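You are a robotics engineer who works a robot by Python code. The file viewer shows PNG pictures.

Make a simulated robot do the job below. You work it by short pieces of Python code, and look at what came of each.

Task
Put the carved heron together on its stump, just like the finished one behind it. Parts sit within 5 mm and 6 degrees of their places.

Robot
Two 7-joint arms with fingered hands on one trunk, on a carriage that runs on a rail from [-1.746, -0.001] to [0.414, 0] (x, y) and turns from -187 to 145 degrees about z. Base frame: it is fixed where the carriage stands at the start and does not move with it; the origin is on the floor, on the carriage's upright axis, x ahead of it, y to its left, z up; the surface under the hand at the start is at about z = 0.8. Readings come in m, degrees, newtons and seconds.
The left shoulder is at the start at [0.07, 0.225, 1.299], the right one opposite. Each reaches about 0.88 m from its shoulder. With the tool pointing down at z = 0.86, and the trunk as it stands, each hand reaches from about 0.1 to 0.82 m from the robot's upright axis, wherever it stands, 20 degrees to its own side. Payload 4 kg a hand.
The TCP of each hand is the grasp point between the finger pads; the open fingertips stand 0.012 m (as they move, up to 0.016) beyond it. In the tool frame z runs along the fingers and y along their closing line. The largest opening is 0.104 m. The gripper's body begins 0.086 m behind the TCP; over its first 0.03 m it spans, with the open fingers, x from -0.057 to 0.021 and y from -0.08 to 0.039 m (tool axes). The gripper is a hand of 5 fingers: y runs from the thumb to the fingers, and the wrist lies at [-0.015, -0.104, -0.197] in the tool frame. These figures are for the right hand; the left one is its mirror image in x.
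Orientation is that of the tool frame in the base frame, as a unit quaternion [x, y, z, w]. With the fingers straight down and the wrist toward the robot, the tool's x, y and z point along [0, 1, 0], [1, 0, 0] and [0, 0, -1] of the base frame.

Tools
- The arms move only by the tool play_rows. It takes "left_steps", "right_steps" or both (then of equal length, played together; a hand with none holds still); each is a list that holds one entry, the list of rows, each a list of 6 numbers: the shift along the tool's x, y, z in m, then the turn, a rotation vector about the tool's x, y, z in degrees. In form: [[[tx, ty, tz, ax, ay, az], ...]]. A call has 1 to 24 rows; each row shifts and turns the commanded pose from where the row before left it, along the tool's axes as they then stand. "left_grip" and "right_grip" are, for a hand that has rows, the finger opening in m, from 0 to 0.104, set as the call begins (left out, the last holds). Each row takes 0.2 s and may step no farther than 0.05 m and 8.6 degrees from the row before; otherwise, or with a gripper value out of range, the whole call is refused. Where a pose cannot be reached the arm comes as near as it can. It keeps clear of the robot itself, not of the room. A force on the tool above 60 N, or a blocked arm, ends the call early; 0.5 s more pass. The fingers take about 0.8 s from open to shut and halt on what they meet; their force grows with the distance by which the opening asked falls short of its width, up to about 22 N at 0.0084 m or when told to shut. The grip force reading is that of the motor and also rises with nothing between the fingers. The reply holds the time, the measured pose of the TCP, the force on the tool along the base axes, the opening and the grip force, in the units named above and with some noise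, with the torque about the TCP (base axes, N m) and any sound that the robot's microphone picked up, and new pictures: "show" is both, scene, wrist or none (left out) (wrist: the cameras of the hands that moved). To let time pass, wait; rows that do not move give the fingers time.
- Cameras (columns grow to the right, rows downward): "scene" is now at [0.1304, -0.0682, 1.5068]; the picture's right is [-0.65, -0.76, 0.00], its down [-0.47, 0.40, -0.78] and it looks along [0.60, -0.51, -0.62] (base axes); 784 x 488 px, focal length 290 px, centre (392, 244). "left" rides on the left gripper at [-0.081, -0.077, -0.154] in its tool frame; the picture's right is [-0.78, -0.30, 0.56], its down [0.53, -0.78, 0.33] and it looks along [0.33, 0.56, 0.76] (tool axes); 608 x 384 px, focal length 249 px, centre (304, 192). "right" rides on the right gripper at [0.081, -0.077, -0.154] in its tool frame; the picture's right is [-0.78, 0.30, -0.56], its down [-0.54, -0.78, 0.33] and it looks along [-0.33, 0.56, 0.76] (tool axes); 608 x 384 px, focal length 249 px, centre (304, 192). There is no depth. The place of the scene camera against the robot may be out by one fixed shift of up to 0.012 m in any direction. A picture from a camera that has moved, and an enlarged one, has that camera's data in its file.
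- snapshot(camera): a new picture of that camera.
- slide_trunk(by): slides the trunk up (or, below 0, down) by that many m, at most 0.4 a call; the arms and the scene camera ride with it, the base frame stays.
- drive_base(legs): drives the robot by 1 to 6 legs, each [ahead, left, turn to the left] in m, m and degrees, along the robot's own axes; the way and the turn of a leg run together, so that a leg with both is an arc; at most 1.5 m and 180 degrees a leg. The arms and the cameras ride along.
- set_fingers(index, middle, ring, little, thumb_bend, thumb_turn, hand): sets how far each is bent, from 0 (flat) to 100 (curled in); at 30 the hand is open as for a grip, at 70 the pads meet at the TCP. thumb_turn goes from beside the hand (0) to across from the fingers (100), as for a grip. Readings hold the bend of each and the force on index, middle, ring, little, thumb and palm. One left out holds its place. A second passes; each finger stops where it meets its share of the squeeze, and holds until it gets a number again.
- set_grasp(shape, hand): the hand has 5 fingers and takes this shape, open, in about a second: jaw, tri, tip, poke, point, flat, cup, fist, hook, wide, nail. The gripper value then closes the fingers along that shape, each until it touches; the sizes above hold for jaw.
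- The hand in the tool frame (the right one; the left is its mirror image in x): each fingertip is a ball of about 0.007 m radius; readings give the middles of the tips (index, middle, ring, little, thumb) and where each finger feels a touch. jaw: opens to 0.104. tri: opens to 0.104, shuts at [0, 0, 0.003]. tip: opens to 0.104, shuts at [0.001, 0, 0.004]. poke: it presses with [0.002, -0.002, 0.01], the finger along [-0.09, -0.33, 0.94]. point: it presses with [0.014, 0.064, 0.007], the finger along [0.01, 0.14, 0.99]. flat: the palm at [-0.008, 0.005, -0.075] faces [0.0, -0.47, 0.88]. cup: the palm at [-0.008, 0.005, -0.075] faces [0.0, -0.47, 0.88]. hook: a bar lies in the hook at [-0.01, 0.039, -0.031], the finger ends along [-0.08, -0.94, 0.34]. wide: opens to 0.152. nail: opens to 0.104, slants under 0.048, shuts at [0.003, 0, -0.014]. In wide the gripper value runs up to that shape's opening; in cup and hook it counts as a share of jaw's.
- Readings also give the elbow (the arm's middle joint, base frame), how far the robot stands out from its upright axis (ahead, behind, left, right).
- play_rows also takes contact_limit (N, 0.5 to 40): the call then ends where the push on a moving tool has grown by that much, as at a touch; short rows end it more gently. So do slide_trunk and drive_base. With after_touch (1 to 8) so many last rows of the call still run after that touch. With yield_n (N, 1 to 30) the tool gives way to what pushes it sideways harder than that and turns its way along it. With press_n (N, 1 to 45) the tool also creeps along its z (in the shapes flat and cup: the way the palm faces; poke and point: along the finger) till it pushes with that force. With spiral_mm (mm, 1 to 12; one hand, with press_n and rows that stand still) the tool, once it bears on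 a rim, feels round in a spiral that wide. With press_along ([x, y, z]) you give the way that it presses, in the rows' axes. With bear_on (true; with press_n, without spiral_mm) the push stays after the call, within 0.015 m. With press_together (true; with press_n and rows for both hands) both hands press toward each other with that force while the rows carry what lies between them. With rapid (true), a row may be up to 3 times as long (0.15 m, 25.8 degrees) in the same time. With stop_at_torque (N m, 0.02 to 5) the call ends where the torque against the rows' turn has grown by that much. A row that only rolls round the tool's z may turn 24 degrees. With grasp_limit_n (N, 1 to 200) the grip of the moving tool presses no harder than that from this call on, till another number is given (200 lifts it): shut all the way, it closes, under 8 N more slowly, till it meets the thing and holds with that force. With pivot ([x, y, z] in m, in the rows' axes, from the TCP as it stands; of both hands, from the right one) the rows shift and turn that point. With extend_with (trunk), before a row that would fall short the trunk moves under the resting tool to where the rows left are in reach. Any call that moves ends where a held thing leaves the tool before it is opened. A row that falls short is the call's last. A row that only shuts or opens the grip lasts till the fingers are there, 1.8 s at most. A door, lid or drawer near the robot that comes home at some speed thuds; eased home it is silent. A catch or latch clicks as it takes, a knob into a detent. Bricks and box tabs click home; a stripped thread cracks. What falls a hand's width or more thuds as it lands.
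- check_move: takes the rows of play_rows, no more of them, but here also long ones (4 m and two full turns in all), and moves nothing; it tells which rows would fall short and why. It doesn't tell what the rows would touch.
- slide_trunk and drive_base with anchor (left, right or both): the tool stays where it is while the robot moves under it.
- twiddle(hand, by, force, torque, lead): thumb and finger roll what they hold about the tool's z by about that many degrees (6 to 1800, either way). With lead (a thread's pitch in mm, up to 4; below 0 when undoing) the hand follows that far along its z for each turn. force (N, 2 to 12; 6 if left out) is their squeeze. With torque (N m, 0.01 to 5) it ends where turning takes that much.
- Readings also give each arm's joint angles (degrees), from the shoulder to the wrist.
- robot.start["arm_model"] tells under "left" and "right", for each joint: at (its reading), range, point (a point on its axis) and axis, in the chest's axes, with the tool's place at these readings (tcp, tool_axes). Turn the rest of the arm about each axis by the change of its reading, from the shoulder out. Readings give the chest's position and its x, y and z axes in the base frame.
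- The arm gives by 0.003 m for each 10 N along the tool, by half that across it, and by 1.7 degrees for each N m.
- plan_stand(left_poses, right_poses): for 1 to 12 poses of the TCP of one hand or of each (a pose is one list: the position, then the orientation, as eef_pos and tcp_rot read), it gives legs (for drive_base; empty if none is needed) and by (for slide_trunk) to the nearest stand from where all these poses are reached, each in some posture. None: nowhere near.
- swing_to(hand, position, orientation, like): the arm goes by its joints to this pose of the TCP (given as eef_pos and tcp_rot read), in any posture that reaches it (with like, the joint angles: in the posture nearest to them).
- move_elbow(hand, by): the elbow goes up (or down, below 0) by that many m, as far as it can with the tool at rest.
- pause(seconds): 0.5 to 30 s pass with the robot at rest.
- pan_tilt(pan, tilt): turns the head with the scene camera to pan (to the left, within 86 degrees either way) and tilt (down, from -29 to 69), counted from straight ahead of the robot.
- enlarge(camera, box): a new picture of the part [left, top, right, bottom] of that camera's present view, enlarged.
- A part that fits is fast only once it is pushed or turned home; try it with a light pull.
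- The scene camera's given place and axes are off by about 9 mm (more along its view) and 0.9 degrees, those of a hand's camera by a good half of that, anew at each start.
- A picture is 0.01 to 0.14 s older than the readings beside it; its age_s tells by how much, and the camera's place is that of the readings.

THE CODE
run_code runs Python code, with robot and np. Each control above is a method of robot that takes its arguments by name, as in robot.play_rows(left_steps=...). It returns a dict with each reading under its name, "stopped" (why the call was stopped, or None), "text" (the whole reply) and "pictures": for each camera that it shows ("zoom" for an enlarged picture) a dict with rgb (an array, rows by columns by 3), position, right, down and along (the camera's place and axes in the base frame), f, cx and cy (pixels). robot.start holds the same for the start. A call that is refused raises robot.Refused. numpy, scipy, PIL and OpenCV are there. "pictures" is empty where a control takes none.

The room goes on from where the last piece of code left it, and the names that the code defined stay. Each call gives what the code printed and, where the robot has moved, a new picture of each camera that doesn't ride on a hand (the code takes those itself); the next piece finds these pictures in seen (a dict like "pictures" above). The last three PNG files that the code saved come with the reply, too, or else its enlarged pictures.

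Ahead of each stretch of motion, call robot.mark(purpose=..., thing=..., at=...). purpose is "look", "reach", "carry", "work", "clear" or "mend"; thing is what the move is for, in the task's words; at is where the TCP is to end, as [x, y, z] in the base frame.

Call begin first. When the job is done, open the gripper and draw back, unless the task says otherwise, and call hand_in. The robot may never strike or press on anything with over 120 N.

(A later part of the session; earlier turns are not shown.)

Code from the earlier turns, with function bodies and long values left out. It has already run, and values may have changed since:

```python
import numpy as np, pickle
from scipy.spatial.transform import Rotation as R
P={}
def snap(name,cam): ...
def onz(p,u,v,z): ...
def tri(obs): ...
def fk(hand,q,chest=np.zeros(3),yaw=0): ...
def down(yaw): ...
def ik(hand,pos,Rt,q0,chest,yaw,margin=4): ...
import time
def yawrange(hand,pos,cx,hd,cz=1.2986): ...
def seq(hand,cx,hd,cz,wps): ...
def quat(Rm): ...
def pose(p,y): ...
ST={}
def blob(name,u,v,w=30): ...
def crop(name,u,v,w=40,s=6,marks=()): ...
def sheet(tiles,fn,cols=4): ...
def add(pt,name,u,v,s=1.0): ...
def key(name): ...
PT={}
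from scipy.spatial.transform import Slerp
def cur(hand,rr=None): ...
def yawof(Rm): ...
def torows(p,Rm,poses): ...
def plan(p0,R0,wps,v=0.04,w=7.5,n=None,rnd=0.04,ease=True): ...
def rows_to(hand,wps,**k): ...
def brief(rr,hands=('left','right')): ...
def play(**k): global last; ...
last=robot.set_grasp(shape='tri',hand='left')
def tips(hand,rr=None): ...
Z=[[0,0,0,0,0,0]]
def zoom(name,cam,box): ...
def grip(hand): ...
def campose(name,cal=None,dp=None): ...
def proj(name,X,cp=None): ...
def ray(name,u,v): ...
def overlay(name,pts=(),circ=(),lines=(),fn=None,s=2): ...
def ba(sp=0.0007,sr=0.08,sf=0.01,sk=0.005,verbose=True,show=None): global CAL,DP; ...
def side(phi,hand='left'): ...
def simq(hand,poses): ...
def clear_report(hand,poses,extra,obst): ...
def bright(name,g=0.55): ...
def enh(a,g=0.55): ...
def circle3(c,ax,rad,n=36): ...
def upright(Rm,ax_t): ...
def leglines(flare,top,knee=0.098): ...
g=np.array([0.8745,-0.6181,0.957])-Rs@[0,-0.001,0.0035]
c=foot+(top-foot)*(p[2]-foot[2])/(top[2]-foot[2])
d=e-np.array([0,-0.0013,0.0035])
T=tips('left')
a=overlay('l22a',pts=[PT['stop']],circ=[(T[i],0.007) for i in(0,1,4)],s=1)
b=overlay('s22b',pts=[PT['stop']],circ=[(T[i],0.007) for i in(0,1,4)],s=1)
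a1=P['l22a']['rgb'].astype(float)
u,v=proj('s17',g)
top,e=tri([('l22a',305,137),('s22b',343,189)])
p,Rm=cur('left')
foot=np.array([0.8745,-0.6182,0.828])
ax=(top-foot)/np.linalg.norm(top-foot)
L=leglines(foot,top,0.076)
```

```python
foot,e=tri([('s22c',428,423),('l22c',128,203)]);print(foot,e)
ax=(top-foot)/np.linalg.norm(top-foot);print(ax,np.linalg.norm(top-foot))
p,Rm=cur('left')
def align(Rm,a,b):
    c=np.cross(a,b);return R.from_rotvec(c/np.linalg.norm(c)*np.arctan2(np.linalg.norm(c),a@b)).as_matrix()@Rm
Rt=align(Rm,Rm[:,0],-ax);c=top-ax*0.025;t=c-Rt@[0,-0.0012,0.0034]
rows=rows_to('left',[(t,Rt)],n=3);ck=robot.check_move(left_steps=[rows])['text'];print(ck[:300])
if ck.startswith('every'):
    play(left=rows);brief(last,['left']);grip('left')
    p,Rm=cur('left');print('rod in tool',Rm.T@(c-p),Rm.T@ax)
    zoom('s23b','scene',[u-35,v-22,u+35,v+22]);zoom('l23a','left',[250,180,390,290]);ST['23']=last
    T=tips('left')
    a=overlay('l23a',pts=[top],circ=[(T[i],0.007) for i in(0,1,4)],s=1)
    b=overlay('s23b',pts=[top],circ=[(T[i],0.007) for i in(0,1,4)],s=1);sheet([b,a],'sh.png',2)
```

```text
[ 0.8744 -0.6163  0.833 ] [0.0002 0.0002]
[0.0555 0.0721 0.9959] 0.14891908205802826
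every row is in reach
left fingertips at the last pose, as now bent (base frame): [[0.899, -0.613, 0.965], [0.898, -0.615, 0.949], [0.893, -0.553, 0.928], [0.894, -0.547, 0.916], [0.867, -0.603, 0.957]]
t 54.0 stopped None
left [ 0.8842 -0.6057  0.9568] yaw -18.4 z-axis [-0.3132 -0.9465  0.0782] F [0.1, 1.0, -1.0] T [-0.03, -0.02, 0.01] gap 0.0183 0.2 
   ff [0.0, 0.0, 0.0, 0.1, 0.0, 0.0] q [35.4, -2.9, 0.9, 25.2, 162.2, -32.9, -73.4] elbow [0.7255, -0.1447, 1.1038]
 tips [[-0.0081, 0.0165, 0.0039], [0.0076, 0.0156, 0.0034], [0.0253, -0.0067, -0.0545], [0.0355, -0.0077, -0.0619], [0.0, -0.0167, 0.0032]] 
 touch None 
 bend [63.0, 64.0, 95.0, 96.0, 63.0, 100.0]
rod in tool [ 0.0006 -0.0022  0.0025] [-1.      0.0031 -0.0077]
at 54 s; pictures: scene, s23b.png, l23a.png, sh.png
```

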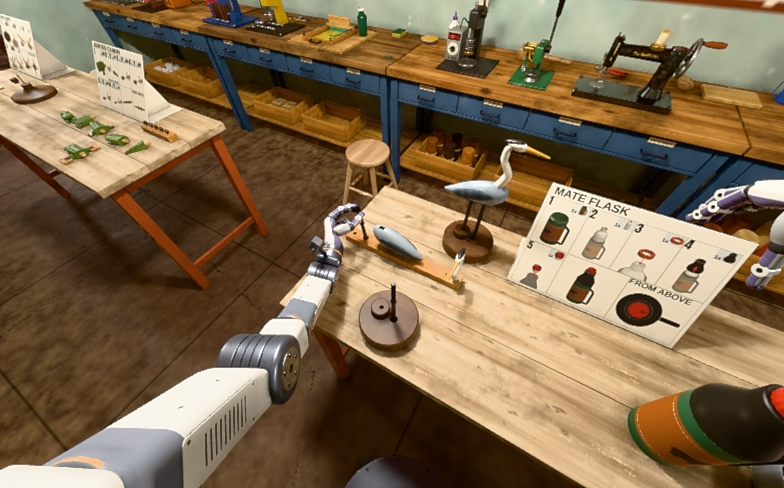

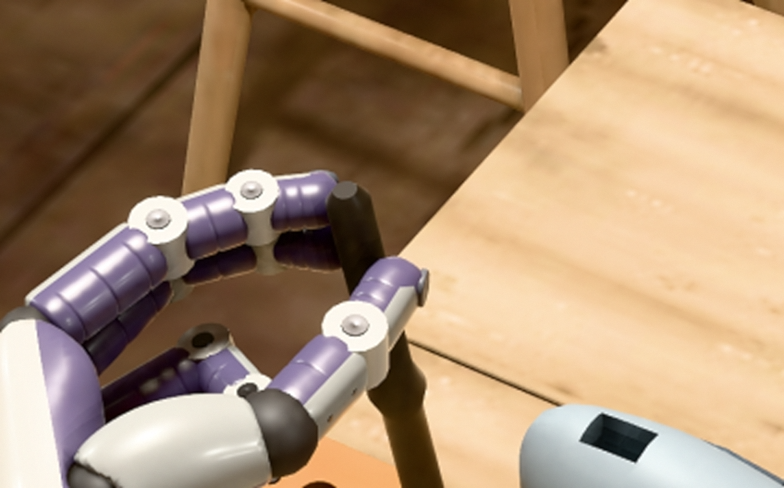

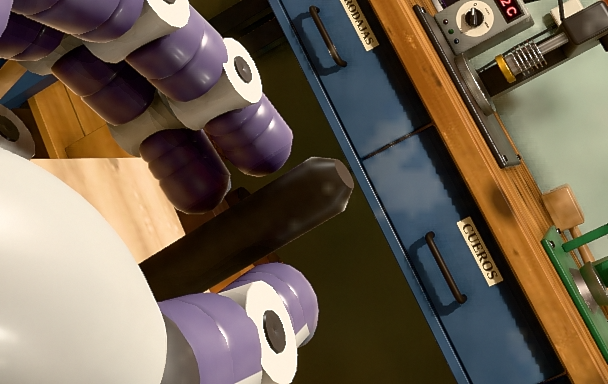

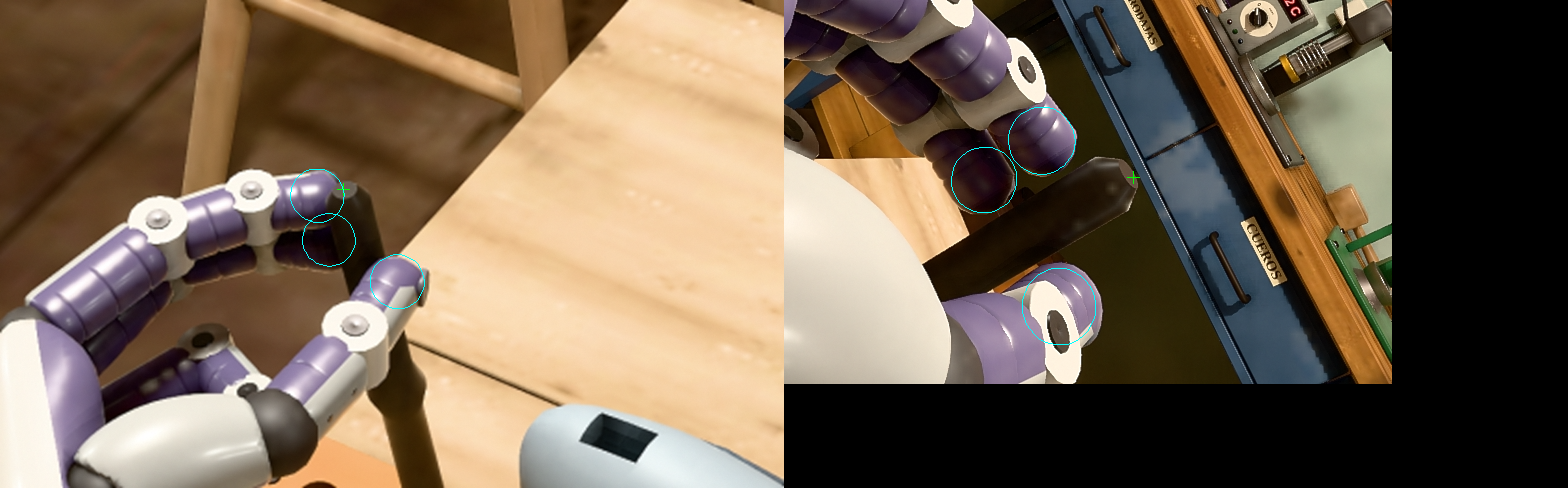

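```python
play(left=[[0,-0.0004,-0.0008,0,0,0]]+Z*4,left_grip=0.0,grasp_limit_n=7);brief(last,['left']);grip('left')
p,Rm=cur('left');print('rod in tool',Rm.T@(c-p),Rm.T@ax)
zoom('s24b','scene',[u-35,v-22,u+35,v+22]);zoom('l24a','left',[250,180,390,290]);ST['24']=last
```

```text
t 56.0 stopped None
left [ 0.8833 -0.6044  0.9578] yaw -18.4 z-axis [-0.3132 -0.9465  0.0782] F [0.2, 1.3, 0.7] T [0.02, 0.02, 0.0] gap 0.0087 7.2 
   ff [3.4, 3.5, 0.0, 0.0, 6.7, 0.0] q [35.0, -2.9, 0.8, 26.0, 162.1, -32.5, -73.2] elbow [0.7279, -0.1441, 1.1012]
 tips [[-0.0092, 0.0106, 0.0048], [0.0088, 0.0098, 0.0036], [0.025, -0.008, -0.0642], [0.0352, -0.0067, -0.0686], [-0.0006, -0.0133, 0.0022]] 
 touch [[-0.0093, 0.0032, 0.0037], [0.009, 0.0052, 0.0034], None, None, [-0.0003, -0.0069, 0.0031]] 
 bend [68.0, 68.0, 100.0, 100.0, 66.0, 100.0]
rod in tool [ 0.0017 -0.0009  0.0034] [-1.      0.0031 -0.0077]
at 56 s; pictures: scene, s24b.png, l24a.png
```

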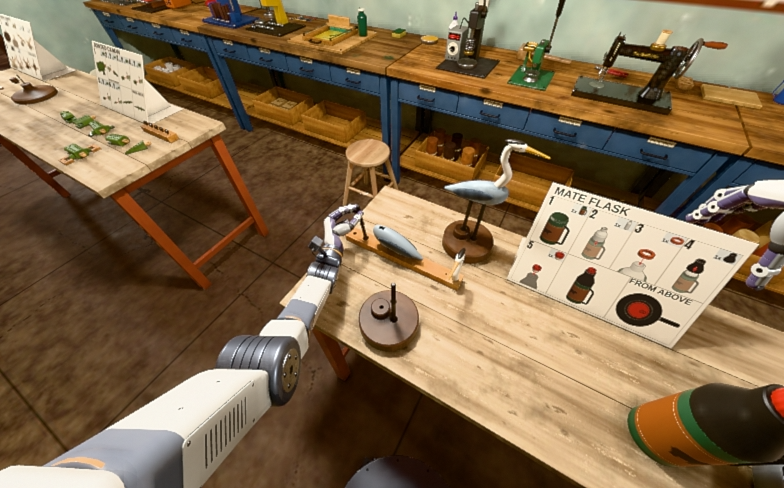

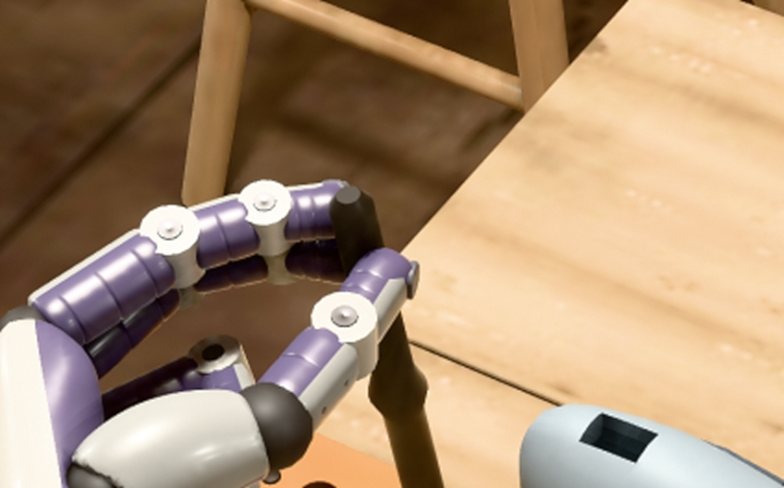

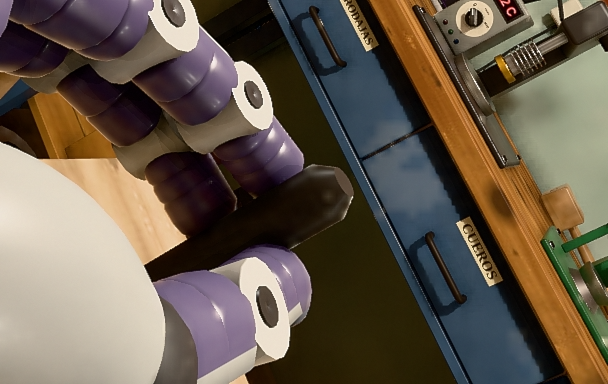

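```python
robot.mark(purpose='carry',thing='short leg of the heron',at=[0.696,-0.415,0.995])
p,Rm=cur('left');ft=np.array([0.8745,-0.6178,0.829]);f_t=Rm.T@(ft-p);Ru=align(Rm,Rm@(Rm.T@ax),np.array([0,0,1.]))
sl=Slerp([0,1],R.from_matrix([Rm,Ru]));poses=[(p,Rm)]
for k,h in[(0.15,0.0005),(0.4,0.002),(0.7,0.006),(0.9,0.013),(1,0.022),(1,0.032),(1,0.038)]:
    Rk=sl(k).as_matrix();poses.append((ft+[0,0,h]-Rk@f_t,Rk))
rows=torows(p,Rm,poses);ck=robot.check_move(left_steps=[rows])['text'];print(ck[:200])
if ck.startswith('every'):
    play(left=rows,left_grip=0.0,grasp_limit_n=11);brief(last,['left']);grip('left')
    zoom('s25c','scene',[u-45,v-32,u+45,v+35]);zoom('l25c','left',[150,280,250,345]);zoom('l25a','left',[250,180,390,290]);ST['25']=last
```

```text
every row is in reach
left fingertips at the last pose, as now bent (base frame): [[0.885, -0.62, 1.005], [0.885, -0.62, 0.987], [0.889, -0.55, 0.971], [0.892, -0.546, 0.96], [0.864, -0.612, 0.996]]
t 58.0 stopped None
left [ 0.8759 -0.6132  0.9957] yaw -18.2 z-axis [-0.313  -0.9498 -0.0008] F [0.1, 0.3, -0.8] T [0.0, -0.02, 0.0] gap 0.0088 11.0 
   ff [4.9, 4.8, 0.0, 0.1, 9.7, 0.0] q [28.8, -1.5, -5.8, 46.8, 161.9, -15.1, -71.1] elbow [0.7155, -0.1139, 1.0802]
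 tips [[-0.0083, 0.0088, 0.0037], [0.009, 0.0091, 0.0037], [0.0261, -0.0039, -0.0664], [0.0373, -0.0052, -0.0698], [0.0002, -0.0121, 0.0022]] 
 touch [[-0.0079, 0.0047, 0.0039], [0.0094, 0.0049, 0.0042], None, None, [0.0004, -0.007, 0.0029]] 
 bend [68.0, 69.0, 100.0, 100.0, 66.0, 100.0]
at 58 s; pictures: scene, s25c.png, l25c.png, l25a.png
```

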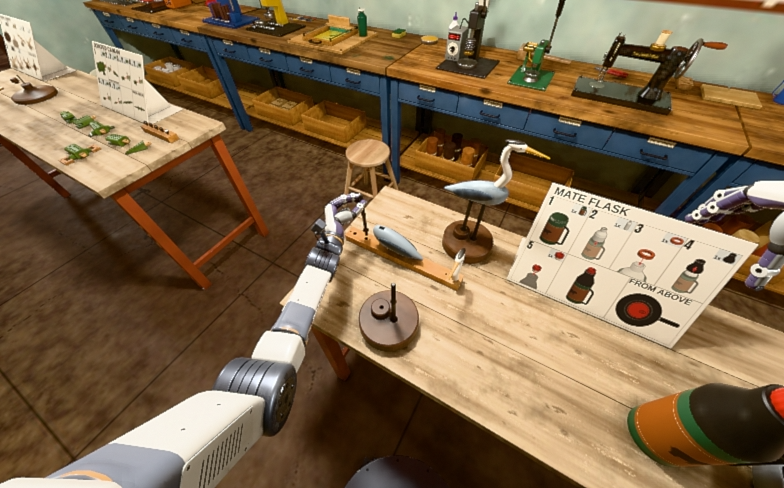

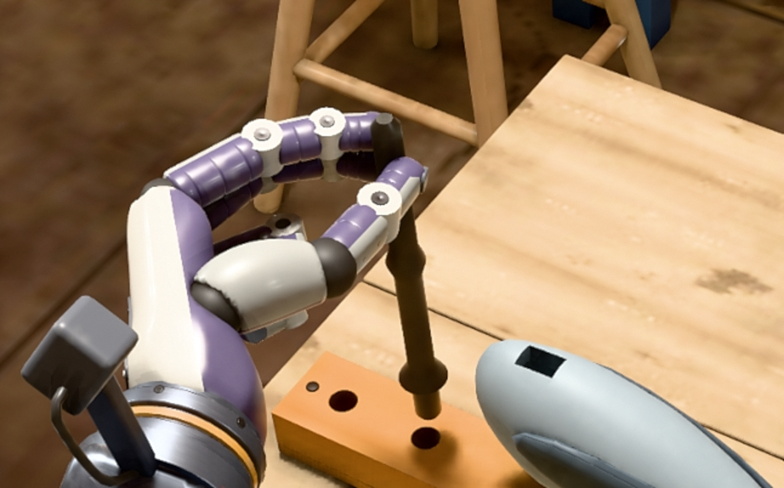

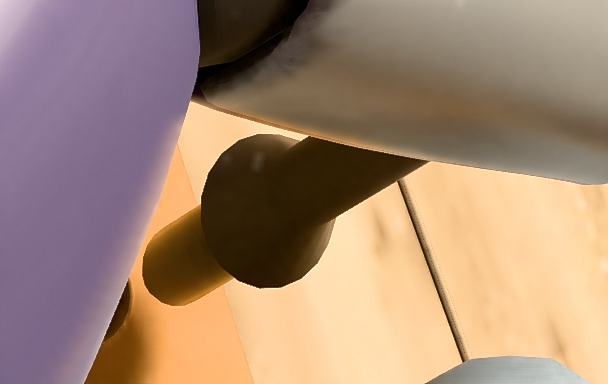

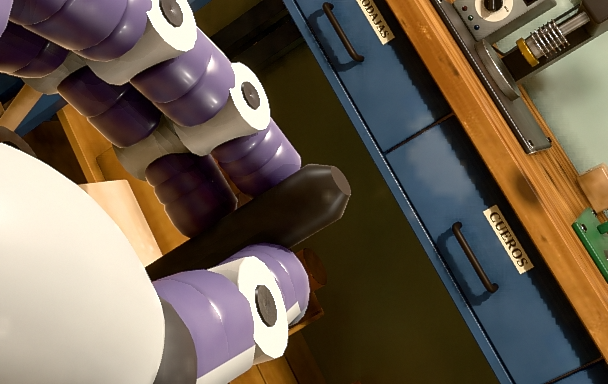

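```python
p,Rm=cur('left')
top,e1=tri([('l25a',341,180),('s25c',383,119)]);f0,e2=tri([('l25c',267,211),('s25c',423,375)])
top_t=Rm.T@(top-p);fl_t=Rm.T@(f0-p);ax_t=(fl_t-top_t)/np.linalg.norm(fl_t-top_t);print(top_t,fl_t,e1,e2,np.linalg.norm(fl_t-top_t))
peg_t=fl_t+ax_t*0.024
Rs=upright(side(-160),ax_t);hole=PT['knob'].copy();t=hole+[0,0,0.012]-Rs@peg_t;print(t)
poses=plan(p,Rm,[(p+[-0.005,0.03,0.045],side(-114)),(t+[0.04,-0.025,0.028],side(-156)),(t+[0,0,0.022],Rs),(t,Rs)],v=0.035)
print(np.array([pp+Rr@peg_t for pp,Rr in poses]))
rows=torows(p,Rm,poses);ck=robot.check_move(left_steps=[rows+[[0.036,0,0,0,0,0]]])['text'];print(ck[:200])
if ck.startswith('every'):
    play(left=rows);brief(last,['left']);grip('left');ST['26']=last
    u,v=proj('s14',[0.692,-0.416,0.89]);zoom('s26b','scene',[u-32,v-20,u+32,v+20]);zoom('l26c','left',[150,280,250,345]);zoom('l26a','left',[250,180,390,290])
    u,v=proj('s14',[0.654,-0.413,0.95]);zoom('s26a','scene',[u-55,v-42,u+55,v+42])
    p,Rm=cur('left');print('peg',p+Rm@peg_t,'axis',Rm@ax_t)
    L=leglines(p+Rm@fl_t,p+Rm@top_t,0.076)+[circle3(hole,[0,0,1],0.006)]
    sheet([enh(overlay('s26b',lines=L,s=1)),enh(overlay('l26c',lines=L,s=1)),overlay('s26a',lines=L,s=1),overlay('l26a',lines=L,s=1)],'sh.png',2)
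```

```text
[-0.0247 -0.0031  0.001 ] [ 0.1222 -0.0035  0.0053] [0.0002 0.0002] [0.0001 0.0001] 0.146895612332428
[ 0.6944 -0.4189  1.0239]
[[ 0.8695 -0.6115  0.8586]
 [ 0.8669 -0.5982  0.8777]
 [ 0.8557 -0.5784  0.8935]
 [ 0.8348 -0.5558  0.897 ]
 [ 0.8127 -0.5327  0.8988]
 [ 0.7906 -0.5097  0.9006]
 [ 0.7686 -0.4866  0.9024]
 [ 0.7468 -0.4635  0.9042]
 [ 0.7241 -0.4418  0.9045]
 [ 0.7011 -0.4235  0.9012]
 [ 0.6917 -0.4165  0.8886]
 [ 0.6917 -0.4165  0.8776]]
every row is in reach
left fingertips at the last pose, as now bent (base frame): [[0.695, -0.429, 0.996], [0.697, -0.429, 0.979], [0.758, -0.393, 0.964], [0.761, -0.389, 0.953], [0.69, -0.409, 0.988]
t 60.8 stopped None
left [ 0.6939 -0.4202  1.0244] yaw -70.0 z-axis [-0.939  -0.3426 -0.0316] F [-0.3, 0.0, 0.5] T [0.01, 0.05, -0.02] gap 0.0081 11.2 
   ff [5.3, 4.4, 0.0, 0.1, 9.9, 0.0] q [14.4, 33.1, -38.2, 86.1, 139.1, -34.0, -18.4] elbow [0.8344, 0.0585, 1.0924]
 tips [[-0.0092, 0.0087, 0.0036], [0.009, 0.0091, 0.0037], [0.0261, -0.0039, -0.0664], [0.0373, -0.0052, -0.0698], [-0.0006, -0.0121, 0.0028]] 
 touch [[-0.0094, 0.0053, 0.004], [0.0089, 0.0052, 0.0044], None, None, [0.0004, -0.0074, 0.0026]] 
 bend [68.0, 69.0, 100.0, 100.0, 66.0, 100.0]
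peg [ 0.6914 -0.4173  0.8781] axis [ 0.0017  0.0033 -1.    ]
at 61 s; pictures: scene, l26a.png, s26a.png, sh.png
```

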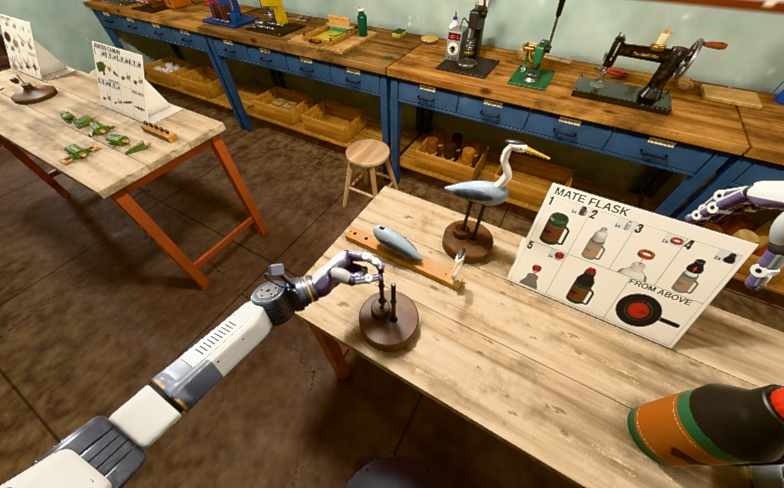

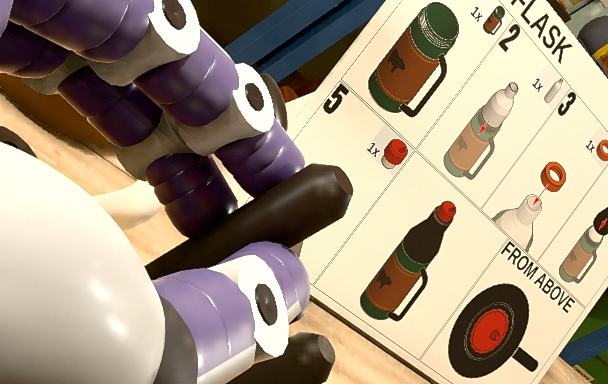

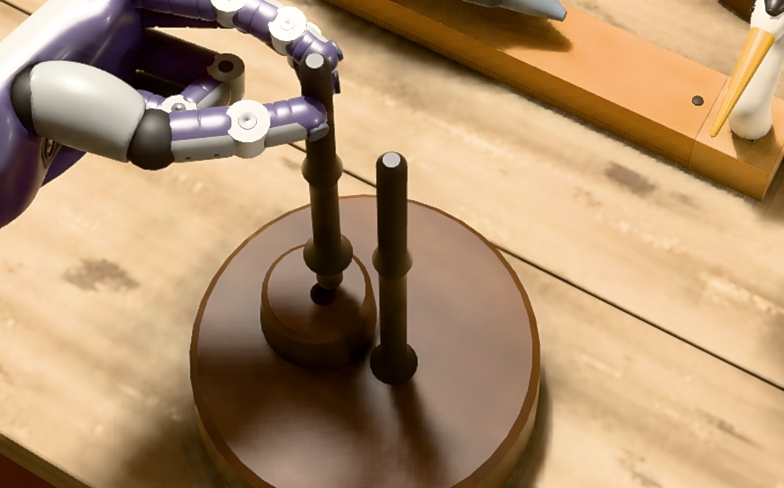

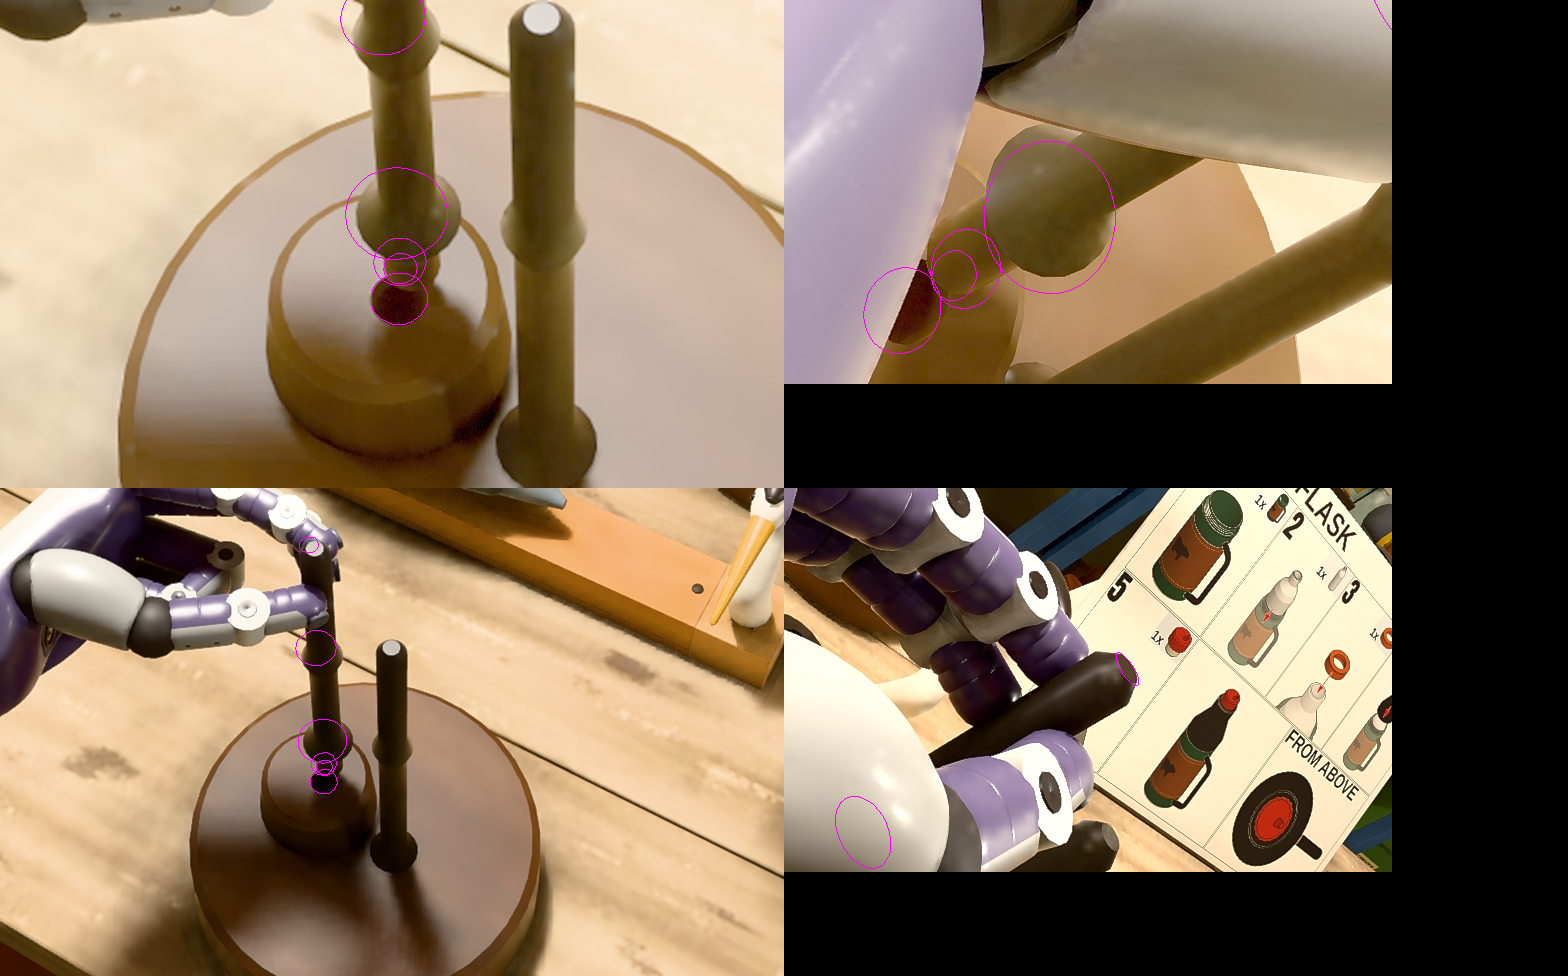

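```python
p,Rm=cur('left')
top,e1=tri([('l26a',342,180),('s26a',314.5,60.5)]);f0,e2=tri([('l26c',268,201),('s26b',409,216)])
top_t=Rm.T@(top-p);fl_t=Rm.T@(f0-p);ax_t=(fl_t-top_t)/np.linalg.norm(fl_t-top_t);print(top_t,fl_t,e1,e2,np.linalg.norm(fl_t-top_t))
peg_t=fl_t+ax_t*0.024;print('peg',p+Rm@peg_t,Rm@ax_t)
print('long top',tri([('s26a',391.5,160),('l26a',327,347)]))
Rt=upright(Rm,ax_t);t=hole+[0,0,0.003]-Rt@peg_t
play(left=rows_to('left',[(t,Rt)],n=3));brief(last,['left']);ST['27']=last
p,Rm=cur('left');print('peg',p+Rm@peg_t,'axis',Rm@ax_t,hole)
u,v=proj('s14',[0.692,-0.416,0.89]);zoom('s27b','scene',[u-32,v-20,u+32,v+20]);zoom('l27c','left',[150,280,250,345])
L=leglines(p+Rm@fl_t,p+Rm@top_t,0.073)+[circle3(hole,[0,0,1],0.006)]
sheet([enh(overlay('s27b',lines=L,s=1)),enh(overlay('l27c',lines=L,s=1)),enh(P['s27b']['rgb']),enh(P['l27c']['rgb'])],'sh.png',2)
```

```text
[-0.0233 -0.0026  0.0032] [ 0.1257 -0.0011  0.0077] [0.0008 0.0008] [0.0007 0.0007] 0.14914445319519162
peg [ 0.6901 -0.4207  0.8745] [ 0.0046 -0.0093 -0.9999]
long top (array([ 0.6538, -0.4134,  1.0163]), array([0.0011, 0.0011]))
t 61.7 stopped None
left [ 0.697  -0.416   1.0174] yaw -70.0 z-axis [-0.9396 -0.3409 -0.0314] F [-0.6, -0.1, 0.3] T [-0.01, 0.03, 0.01] gap 0.0081 10.7 
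   ff [5.3, 4.3, 0.0, 0.1, 9.8, 0.0] q [14.0, 33.1, -37.8, 85.2, 139.3, -34.9, -18.7] elbow [0.831, 0.0554, 1.0896]
peg [ 0.6928 -0.4155  0.8675] axis [ 0.0019 -0.0025 -1.    ] [ 0.6917 -0.4165  0.8656]
at 62 s; pictures: scene, s27b.png, l27c.png, sh.png
```

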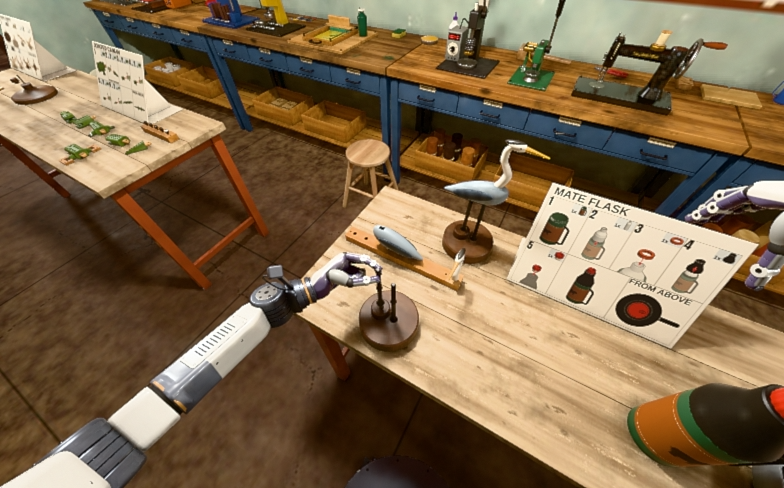

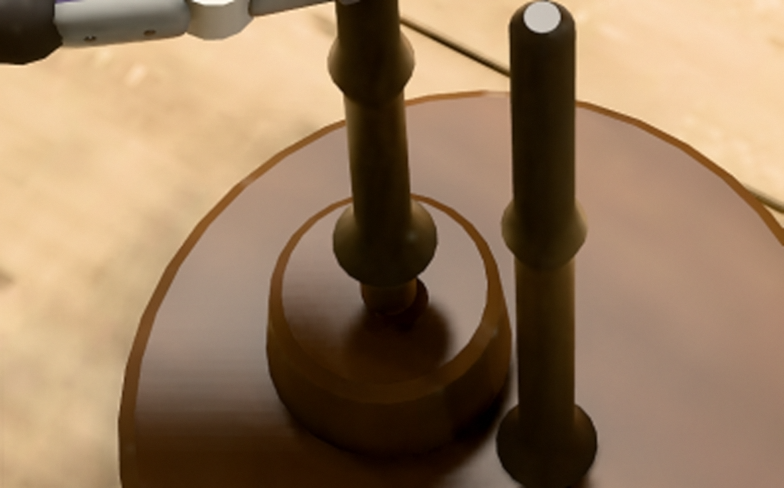

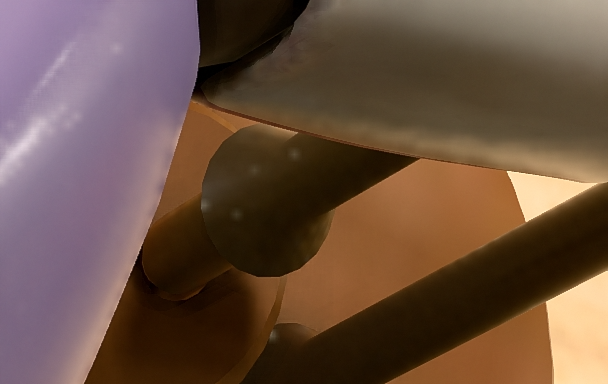

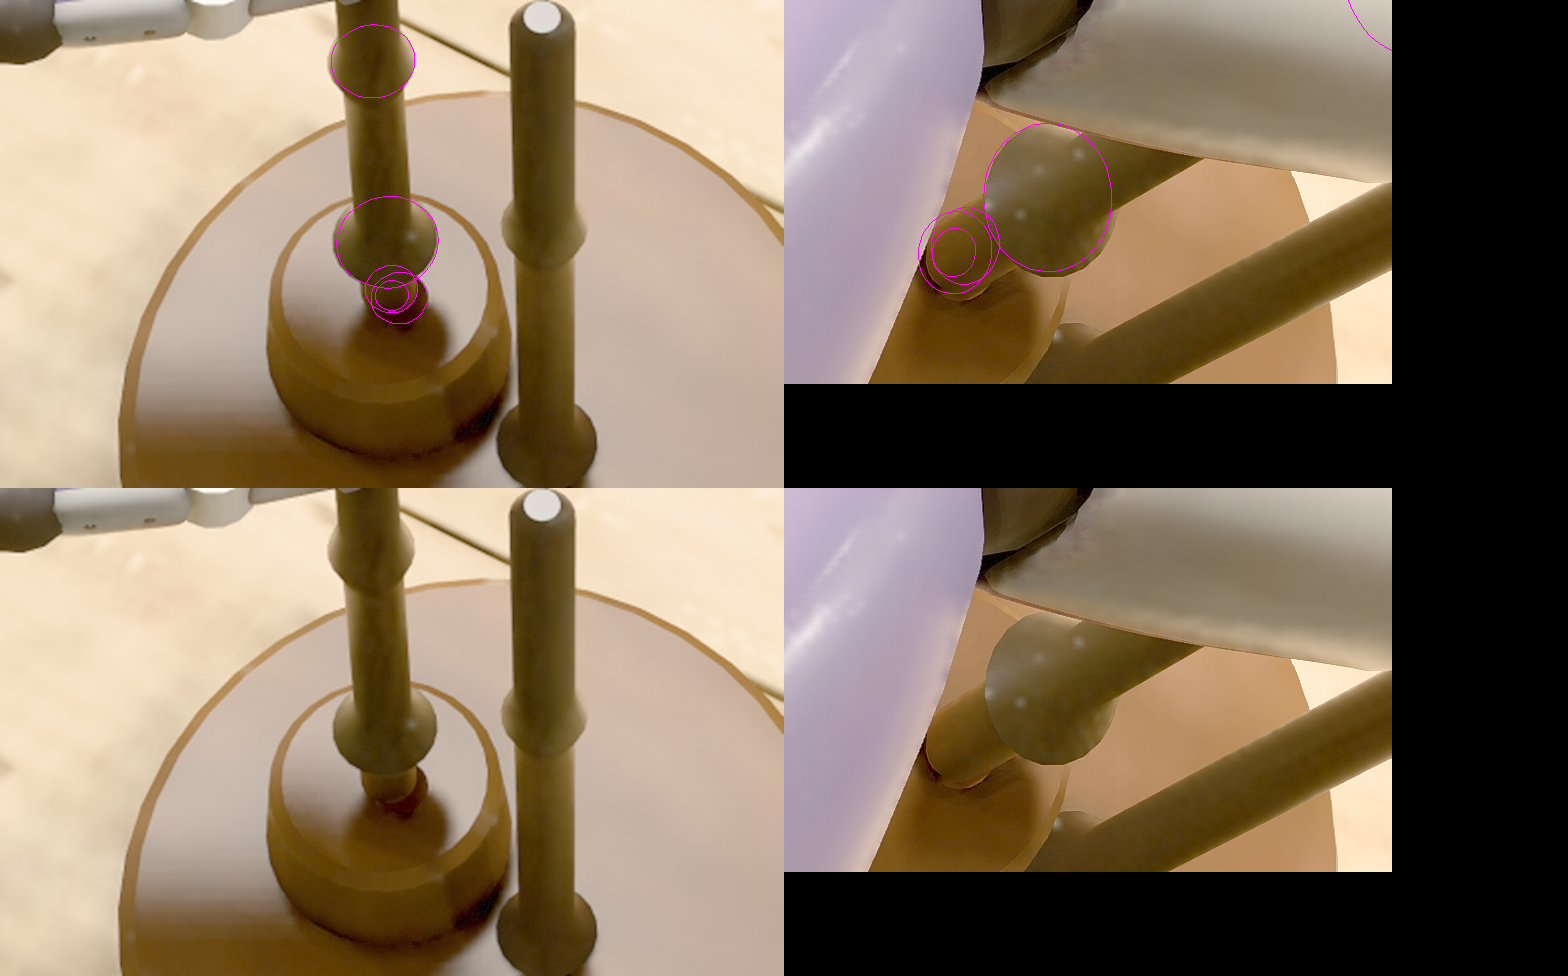

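```python
p,Rm=cur('left')
d=np.array([-0.0013,-0.0008,0])
poses=[(p+d,Rm),(p+d+[0,0,-0.001],Rm)]+[(p+d+[0,0,-0.001-0.003*i],Rm) for i in range(1,12)]
play(left=torows(p,Rm,poses),contact_limit=4);brief(last,['left']);grip('left')
p,Rm=cur('left');print('flare',p+Rm@fl_t,'top',p+Rm@top_t)
ST['28']=last
u,v=proj('s14',[0.654,-0.413,0.95]);zoom('s28a','scene',[u-55,v-42,u+55,v+42]);zoom('l28a','left',[250,180,390,290]);zoom('l28c','left',[150,280,250,345])
sheet([enh(P['s28a']['rgb']),enh(P['l28c']['rgb']),enh(P['l28a']['rgb'])],'sh.png',2)
```

```text
t 64.7 stopped stopped in row 13 (left hand): the force on the tool changed by as much as was asked; the commanded pose now lies on the row's line, as far along as the tool got
left [ 0.6965 -0.4171  0.9929] yaw -70.0 z-axis [-0.9396 -0.3409 -0.0314] F [0.3, 0.3, 1.3] T [-0.01, -0.02, 0.04] gap 0.0081 11.3 
   ff [5.1, 4.4, 0.0, 0.0, 9.6, 0.1] q [13.2, 29.8, -36.4, 79.9, 139.0, -38.3, -22.2] elbow [0.8169, 0.0499, 1.0795]
 tips [[-0.0092, 0.0087, 0.0036], [0.009, 0.0091, 0.0037], [0.0261, -0.0039, -0.0664], [0.0373, -0.0052, -0.0698], [-0.0016, -0.0121, 0.0035]] 
 touch [[-0.0085, 0.0047, 0.004], [0.0088, 0.0047, 0.0047], None, None, [-0.0011, -0.0068, 0.0031]] 
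 bend [68.0, 69.0, 100.0, 100.0, 66.0, 100.0]
flare [ 0.6923 -0.4165  0.867 ] top [ 0.692  -0.4161  1.0162]
at 65 s; pictures: scene, l28a.png, l28c.png, sh.png
```

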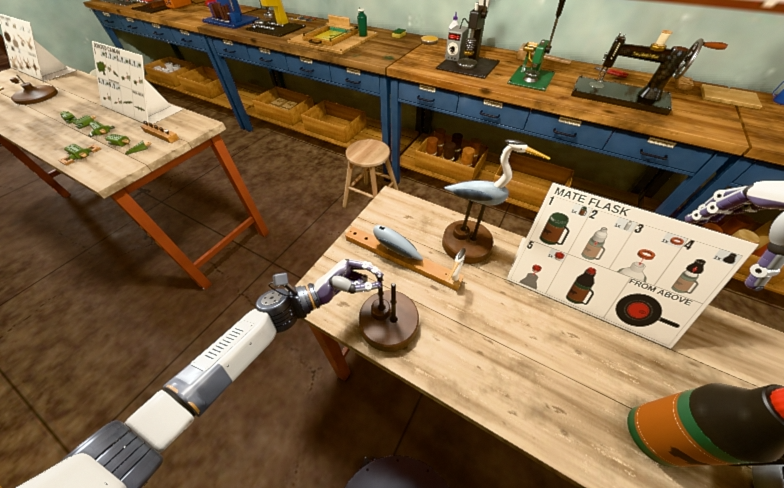

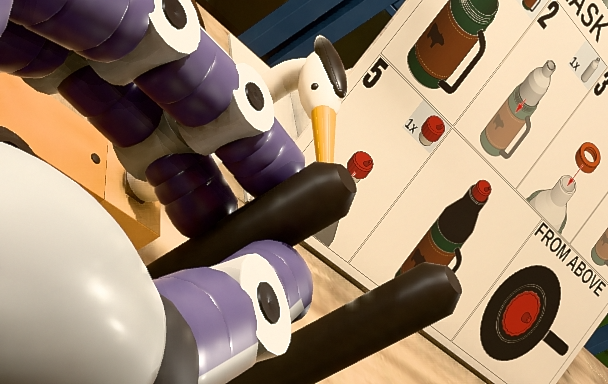

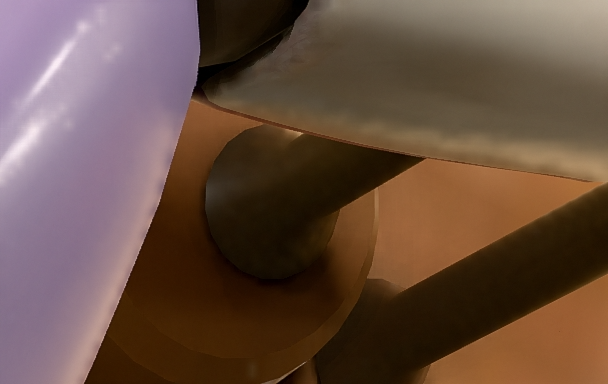

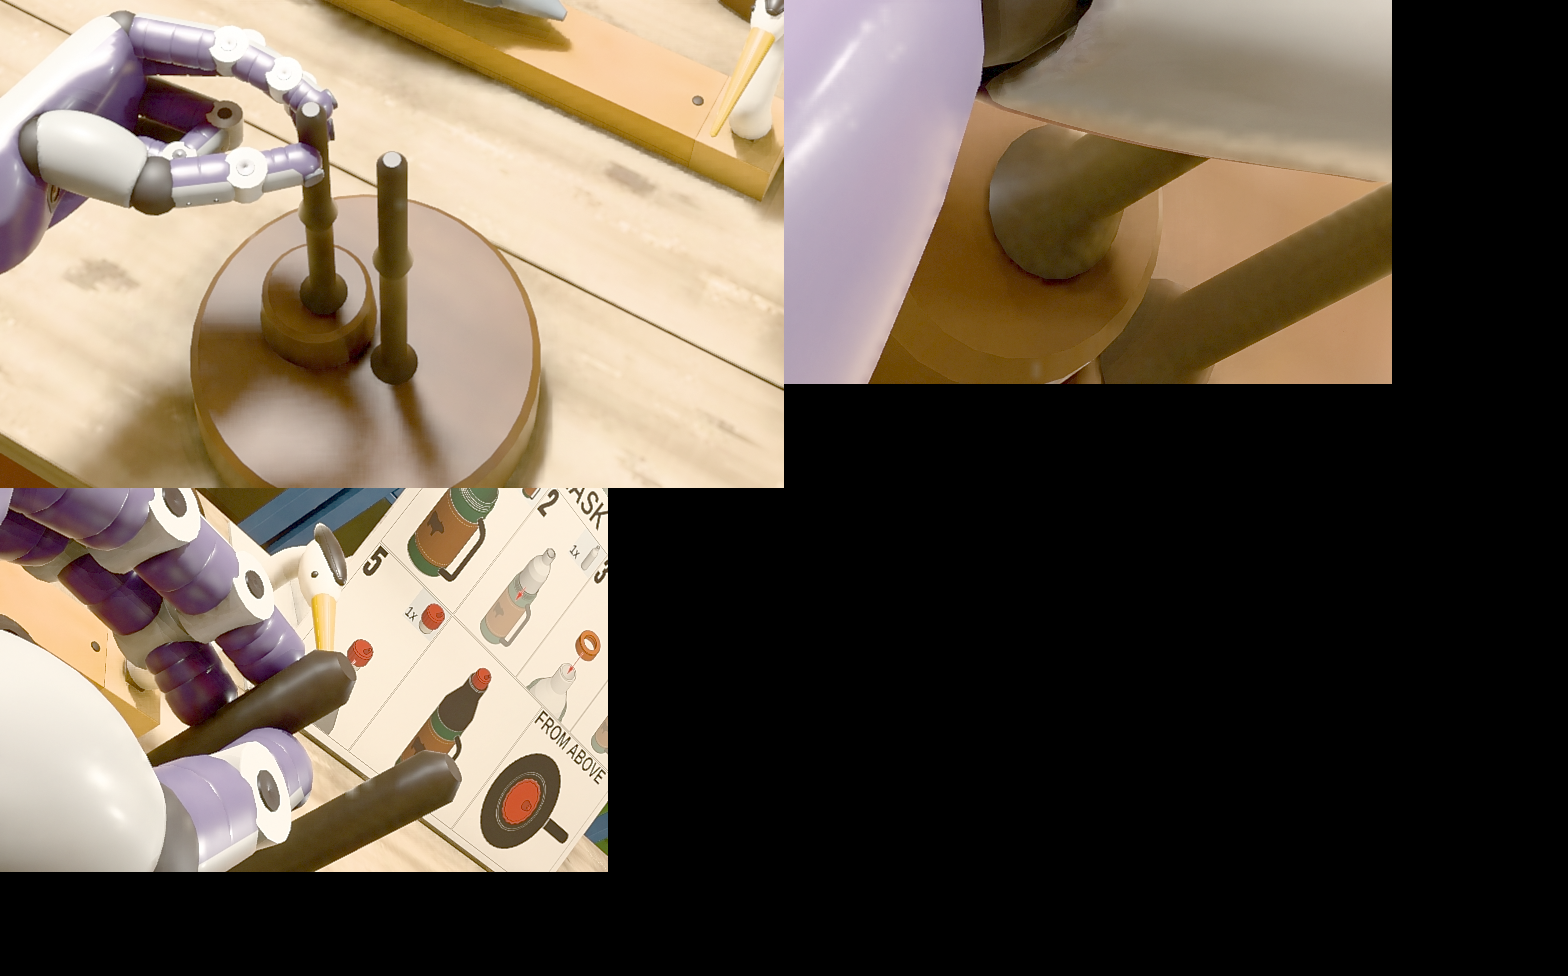

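```python
print('short top',tri([('s28a',310.5,109),('l28a',346,178)]),'long top',tri([('s28a',391.5,160),('l28a',454,282)]))
u,v=proj('s14',[0.755,-0.618,0.87]);zoom('s28r','scene',[u-36,v-23,u+36,v+23])
# silhouettes of the body from earlier pictures, with a measuring grid along the rack's axis
g=[[[x,-0.6182,0.828],[x,-0.6182,0.92]] for x in np.arange(0.67,0.85,0.02)]+[[[0.67,-0.6182,z],[0.85,-0.6182,z]] for z in(0.828,0.86,0.88,0.9)]
sheet([enh(overlay('s28r',lines=g,s=1)),enh(overlay('s0a',lines=g,s=1)),enh(P['s28r']['rgb'],0.45),enh(P['s0a']['rgb'],0.45)],'sh.png',2)
for hd in(-48,-42,-35):
    print(hd);seq('right',0.405,hd,1.369,[('pre',(0.7,-0.56,1.1),-80),('body',(0.77,-0.618,0.875),-90),('up',(0.77,-0.59,1.08),-80),('up',(0.74,-0.52,1.12),20),('place',(0.673,-0.415,1.03),85),('up',(0.673,-0.43,1.15),85),('neck',(0.565,-0.59,1.05),0),('neck',(0.565,-0.60,0.965),0),('up',(0.565,-0.58,1.15),10),('neckplace',(0.62,-0.41,1.24),85)])
```

```text
short top (array([ 0.6918, -0.4175,  1.0146]), array([0.0003, 0.0003])) long top (array([ 0.6539, -0.4132,  1.0146]), array([0.0002, 0.0002]))
-48
  pre [-62. 143.  46. 110.  63. -60. 113.] err 0.0747 elbow [ 0.31 -0.52  1.49] wrist [ 0.59 -0.48  1.33]
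  body [-62. 143.  28. 103.  60. -36. 123.] err 0.2624 elbow [ 0.31 -0.52  1.48] wrist [ 0.53 -0.55  1.26]
  up [-62. 143.  45. 105.  63. -52. 110.] err 0.2152 elbow [ 0.31 -0.52  1.49] wrist [ 0.59 -0.51  1.33]
  up [-62. 143.  43.  97. 142. -25. -46.] err 0.1095 elbow [ 0.31 -0.52  1.49] wrist [ 0.59 -0.56  1.34]
  place [ -62.  143.   37.  107.  153.  -44. -111.] err 0.1116 elbow [ 0.31 -0.52  1.49] wrist [ 0.56 -0.51  1.29]
  up [ -62.  143.   50.   99.  151.  -61. -101.] err 0.0825 elbow [ 0.31 -0.52  1.49] wrist [ 0.61 -0.53  1.37]
  neck [-62. 130.  26. 100. 141. -14. -47.] err 0.0301 elbow [ 0.23 -0.53  1.46] wrist [ 0.46 -0.6   1.25]
  neck [-62. 137.  17. 102. 160.  -3. -63.] err 0.0581 elbow [ 0.27 -0.53  1.47] wrist [ 0.45 -0.58  1.21]
  up [-54. 122.  38. 102. 132. -36. -43.] err 0.0128 elbow [ 0.18 -0.51  1.47] wrist [ 0.46 -0.61  1.35]
  neckplace [-62. 143.  63.  97. 149. -76. -90.] err 0.0001 elbow [ 0.31 -0.52  1.49] wrist [ 0.63 -0.52  1.44]
-42
  pre [-62. 143.  43. 109.  63. -64. 117.] err 0.0359 elbow [ 0.37 -0.53  1.49] wrist [ 0.63 -0.47  1.31]
  body [-62. 143.  22. 108.  47. -41. 141.] err 0.2273 elbow [ 0.36 -0.53  1.48] wrist [ 0.56 -0.52  1.23]
  up [-62. 143.  42. 102.  65. -55. 112.] err 0.1764 elbow [ 0.37 -0.53  1.49] wrist [ 0.64 -0.51  1.32]
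  up [-62. 143.  38.  92. 148. -26. -50.] err 0.0677 elbow [ 0.36 -0.53  1.49] wrist [ 0.64 -0.57  1.32]
  place [ -62.  143.   32.  105.  157.  -44. -113.] err 0.0746 elbow [ 0.36 -0.53  1.48] wrist [ 0.6  -0.51  1.27]
  up [ -62.  143.   46.   95.  153.  -63. -101.] err 0.0430 elbow [ 0.37 -0.53  1.49] wrist [ 0.66 -0.53  1.35]
  neck [-57. 117.  24. 104. 122. -17. -33.] err 0.0001 elbow [ 0.22 -0.53  1.44] wrist [ 0.46 -0.6   1.25]
  neck [-62. 126.  15. 102. 160.  -5. -68.] err 0.0363 elbow [ 0.26 -0.54  1.45] wrist [ 0.45 -0.6   1.2 ]
  up [-44. 112.  28. 106. 126. -37. -40.] err 0.0002 elbow [ 0.18 -0.52  1.46] wrist [ 0.46 -0.61  1.35]
  neckplace [-57. 134.  57. 103. 148. -74. -88.] err 0.0001 elbow [ 0.31 -0.53  1.5 ] wrist [ 0.63 -0.52  1.44]
-35
  pre [-61. 141.  38. 109.  64. -67. 122.] err 0.0001 elbow [ 0.42 -0.53  1.49] wrist [ 0.67 -0.46  1.3 ]
  body [-62. 143.  17. 103.  56. -39. 137.] err 0.1883 elbow [ 0.42 -0.53  1.48] wrist [ 0.61 -0.54  1.22]
  up [-62. 143.  37. 100.  66. -58. 115.] err 0.1355 elbow [ 0.43 -0.53  1.49] wrist [ 0.69 -0.5   1.3 ]
  up [-62. 131.  40.  97. 132. -29. -39.] err 0.0204 elbow [ 0.36 -0.55  1.46] wrist [ 0.65 -0.57  1.32]
  place [ -62.  143.   27.  103.  160.  -43. -113.] err 0.0347 elbow [ 0.43 -0.53  1.48] wrist [ 0.65 -0.51  1.25]
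  up [-62. 134.  46.  98. 149. -65. -97.] err 0.0002 elbow [ 0.38 -0.54  1.47] wrist [ 0.68 -0.54  1.35]
  neck [-40. 104.   9. 108. 110. -21. -26.] err 0.0001 elbow [ 0.2  -0.53  1.42] wrist [ 0.46 -0.6   1.25]
  neck [-62. 113.  14. 100. 160.  -7. -74.] err 0.0079 elbow [ 0.26 -0.55  1.42] wrist [ 0.46 -0.61  1.17]
  up [-16.  95.   8. 110. 111. -48. -32.] err 0.0001 elbow [ 0.16 -0.52  1.4 ] wrist [ 0.46 -0.61  1.35]
  neckplace [-49. 124.  50. 109. 147. -73. -86.] err 0.0000 elbow [ 0.31 -0.54  1.49] wrist [ 0.63 -0.52  1.44]
at 65 s; pictures: s28r.png, sh.png
```

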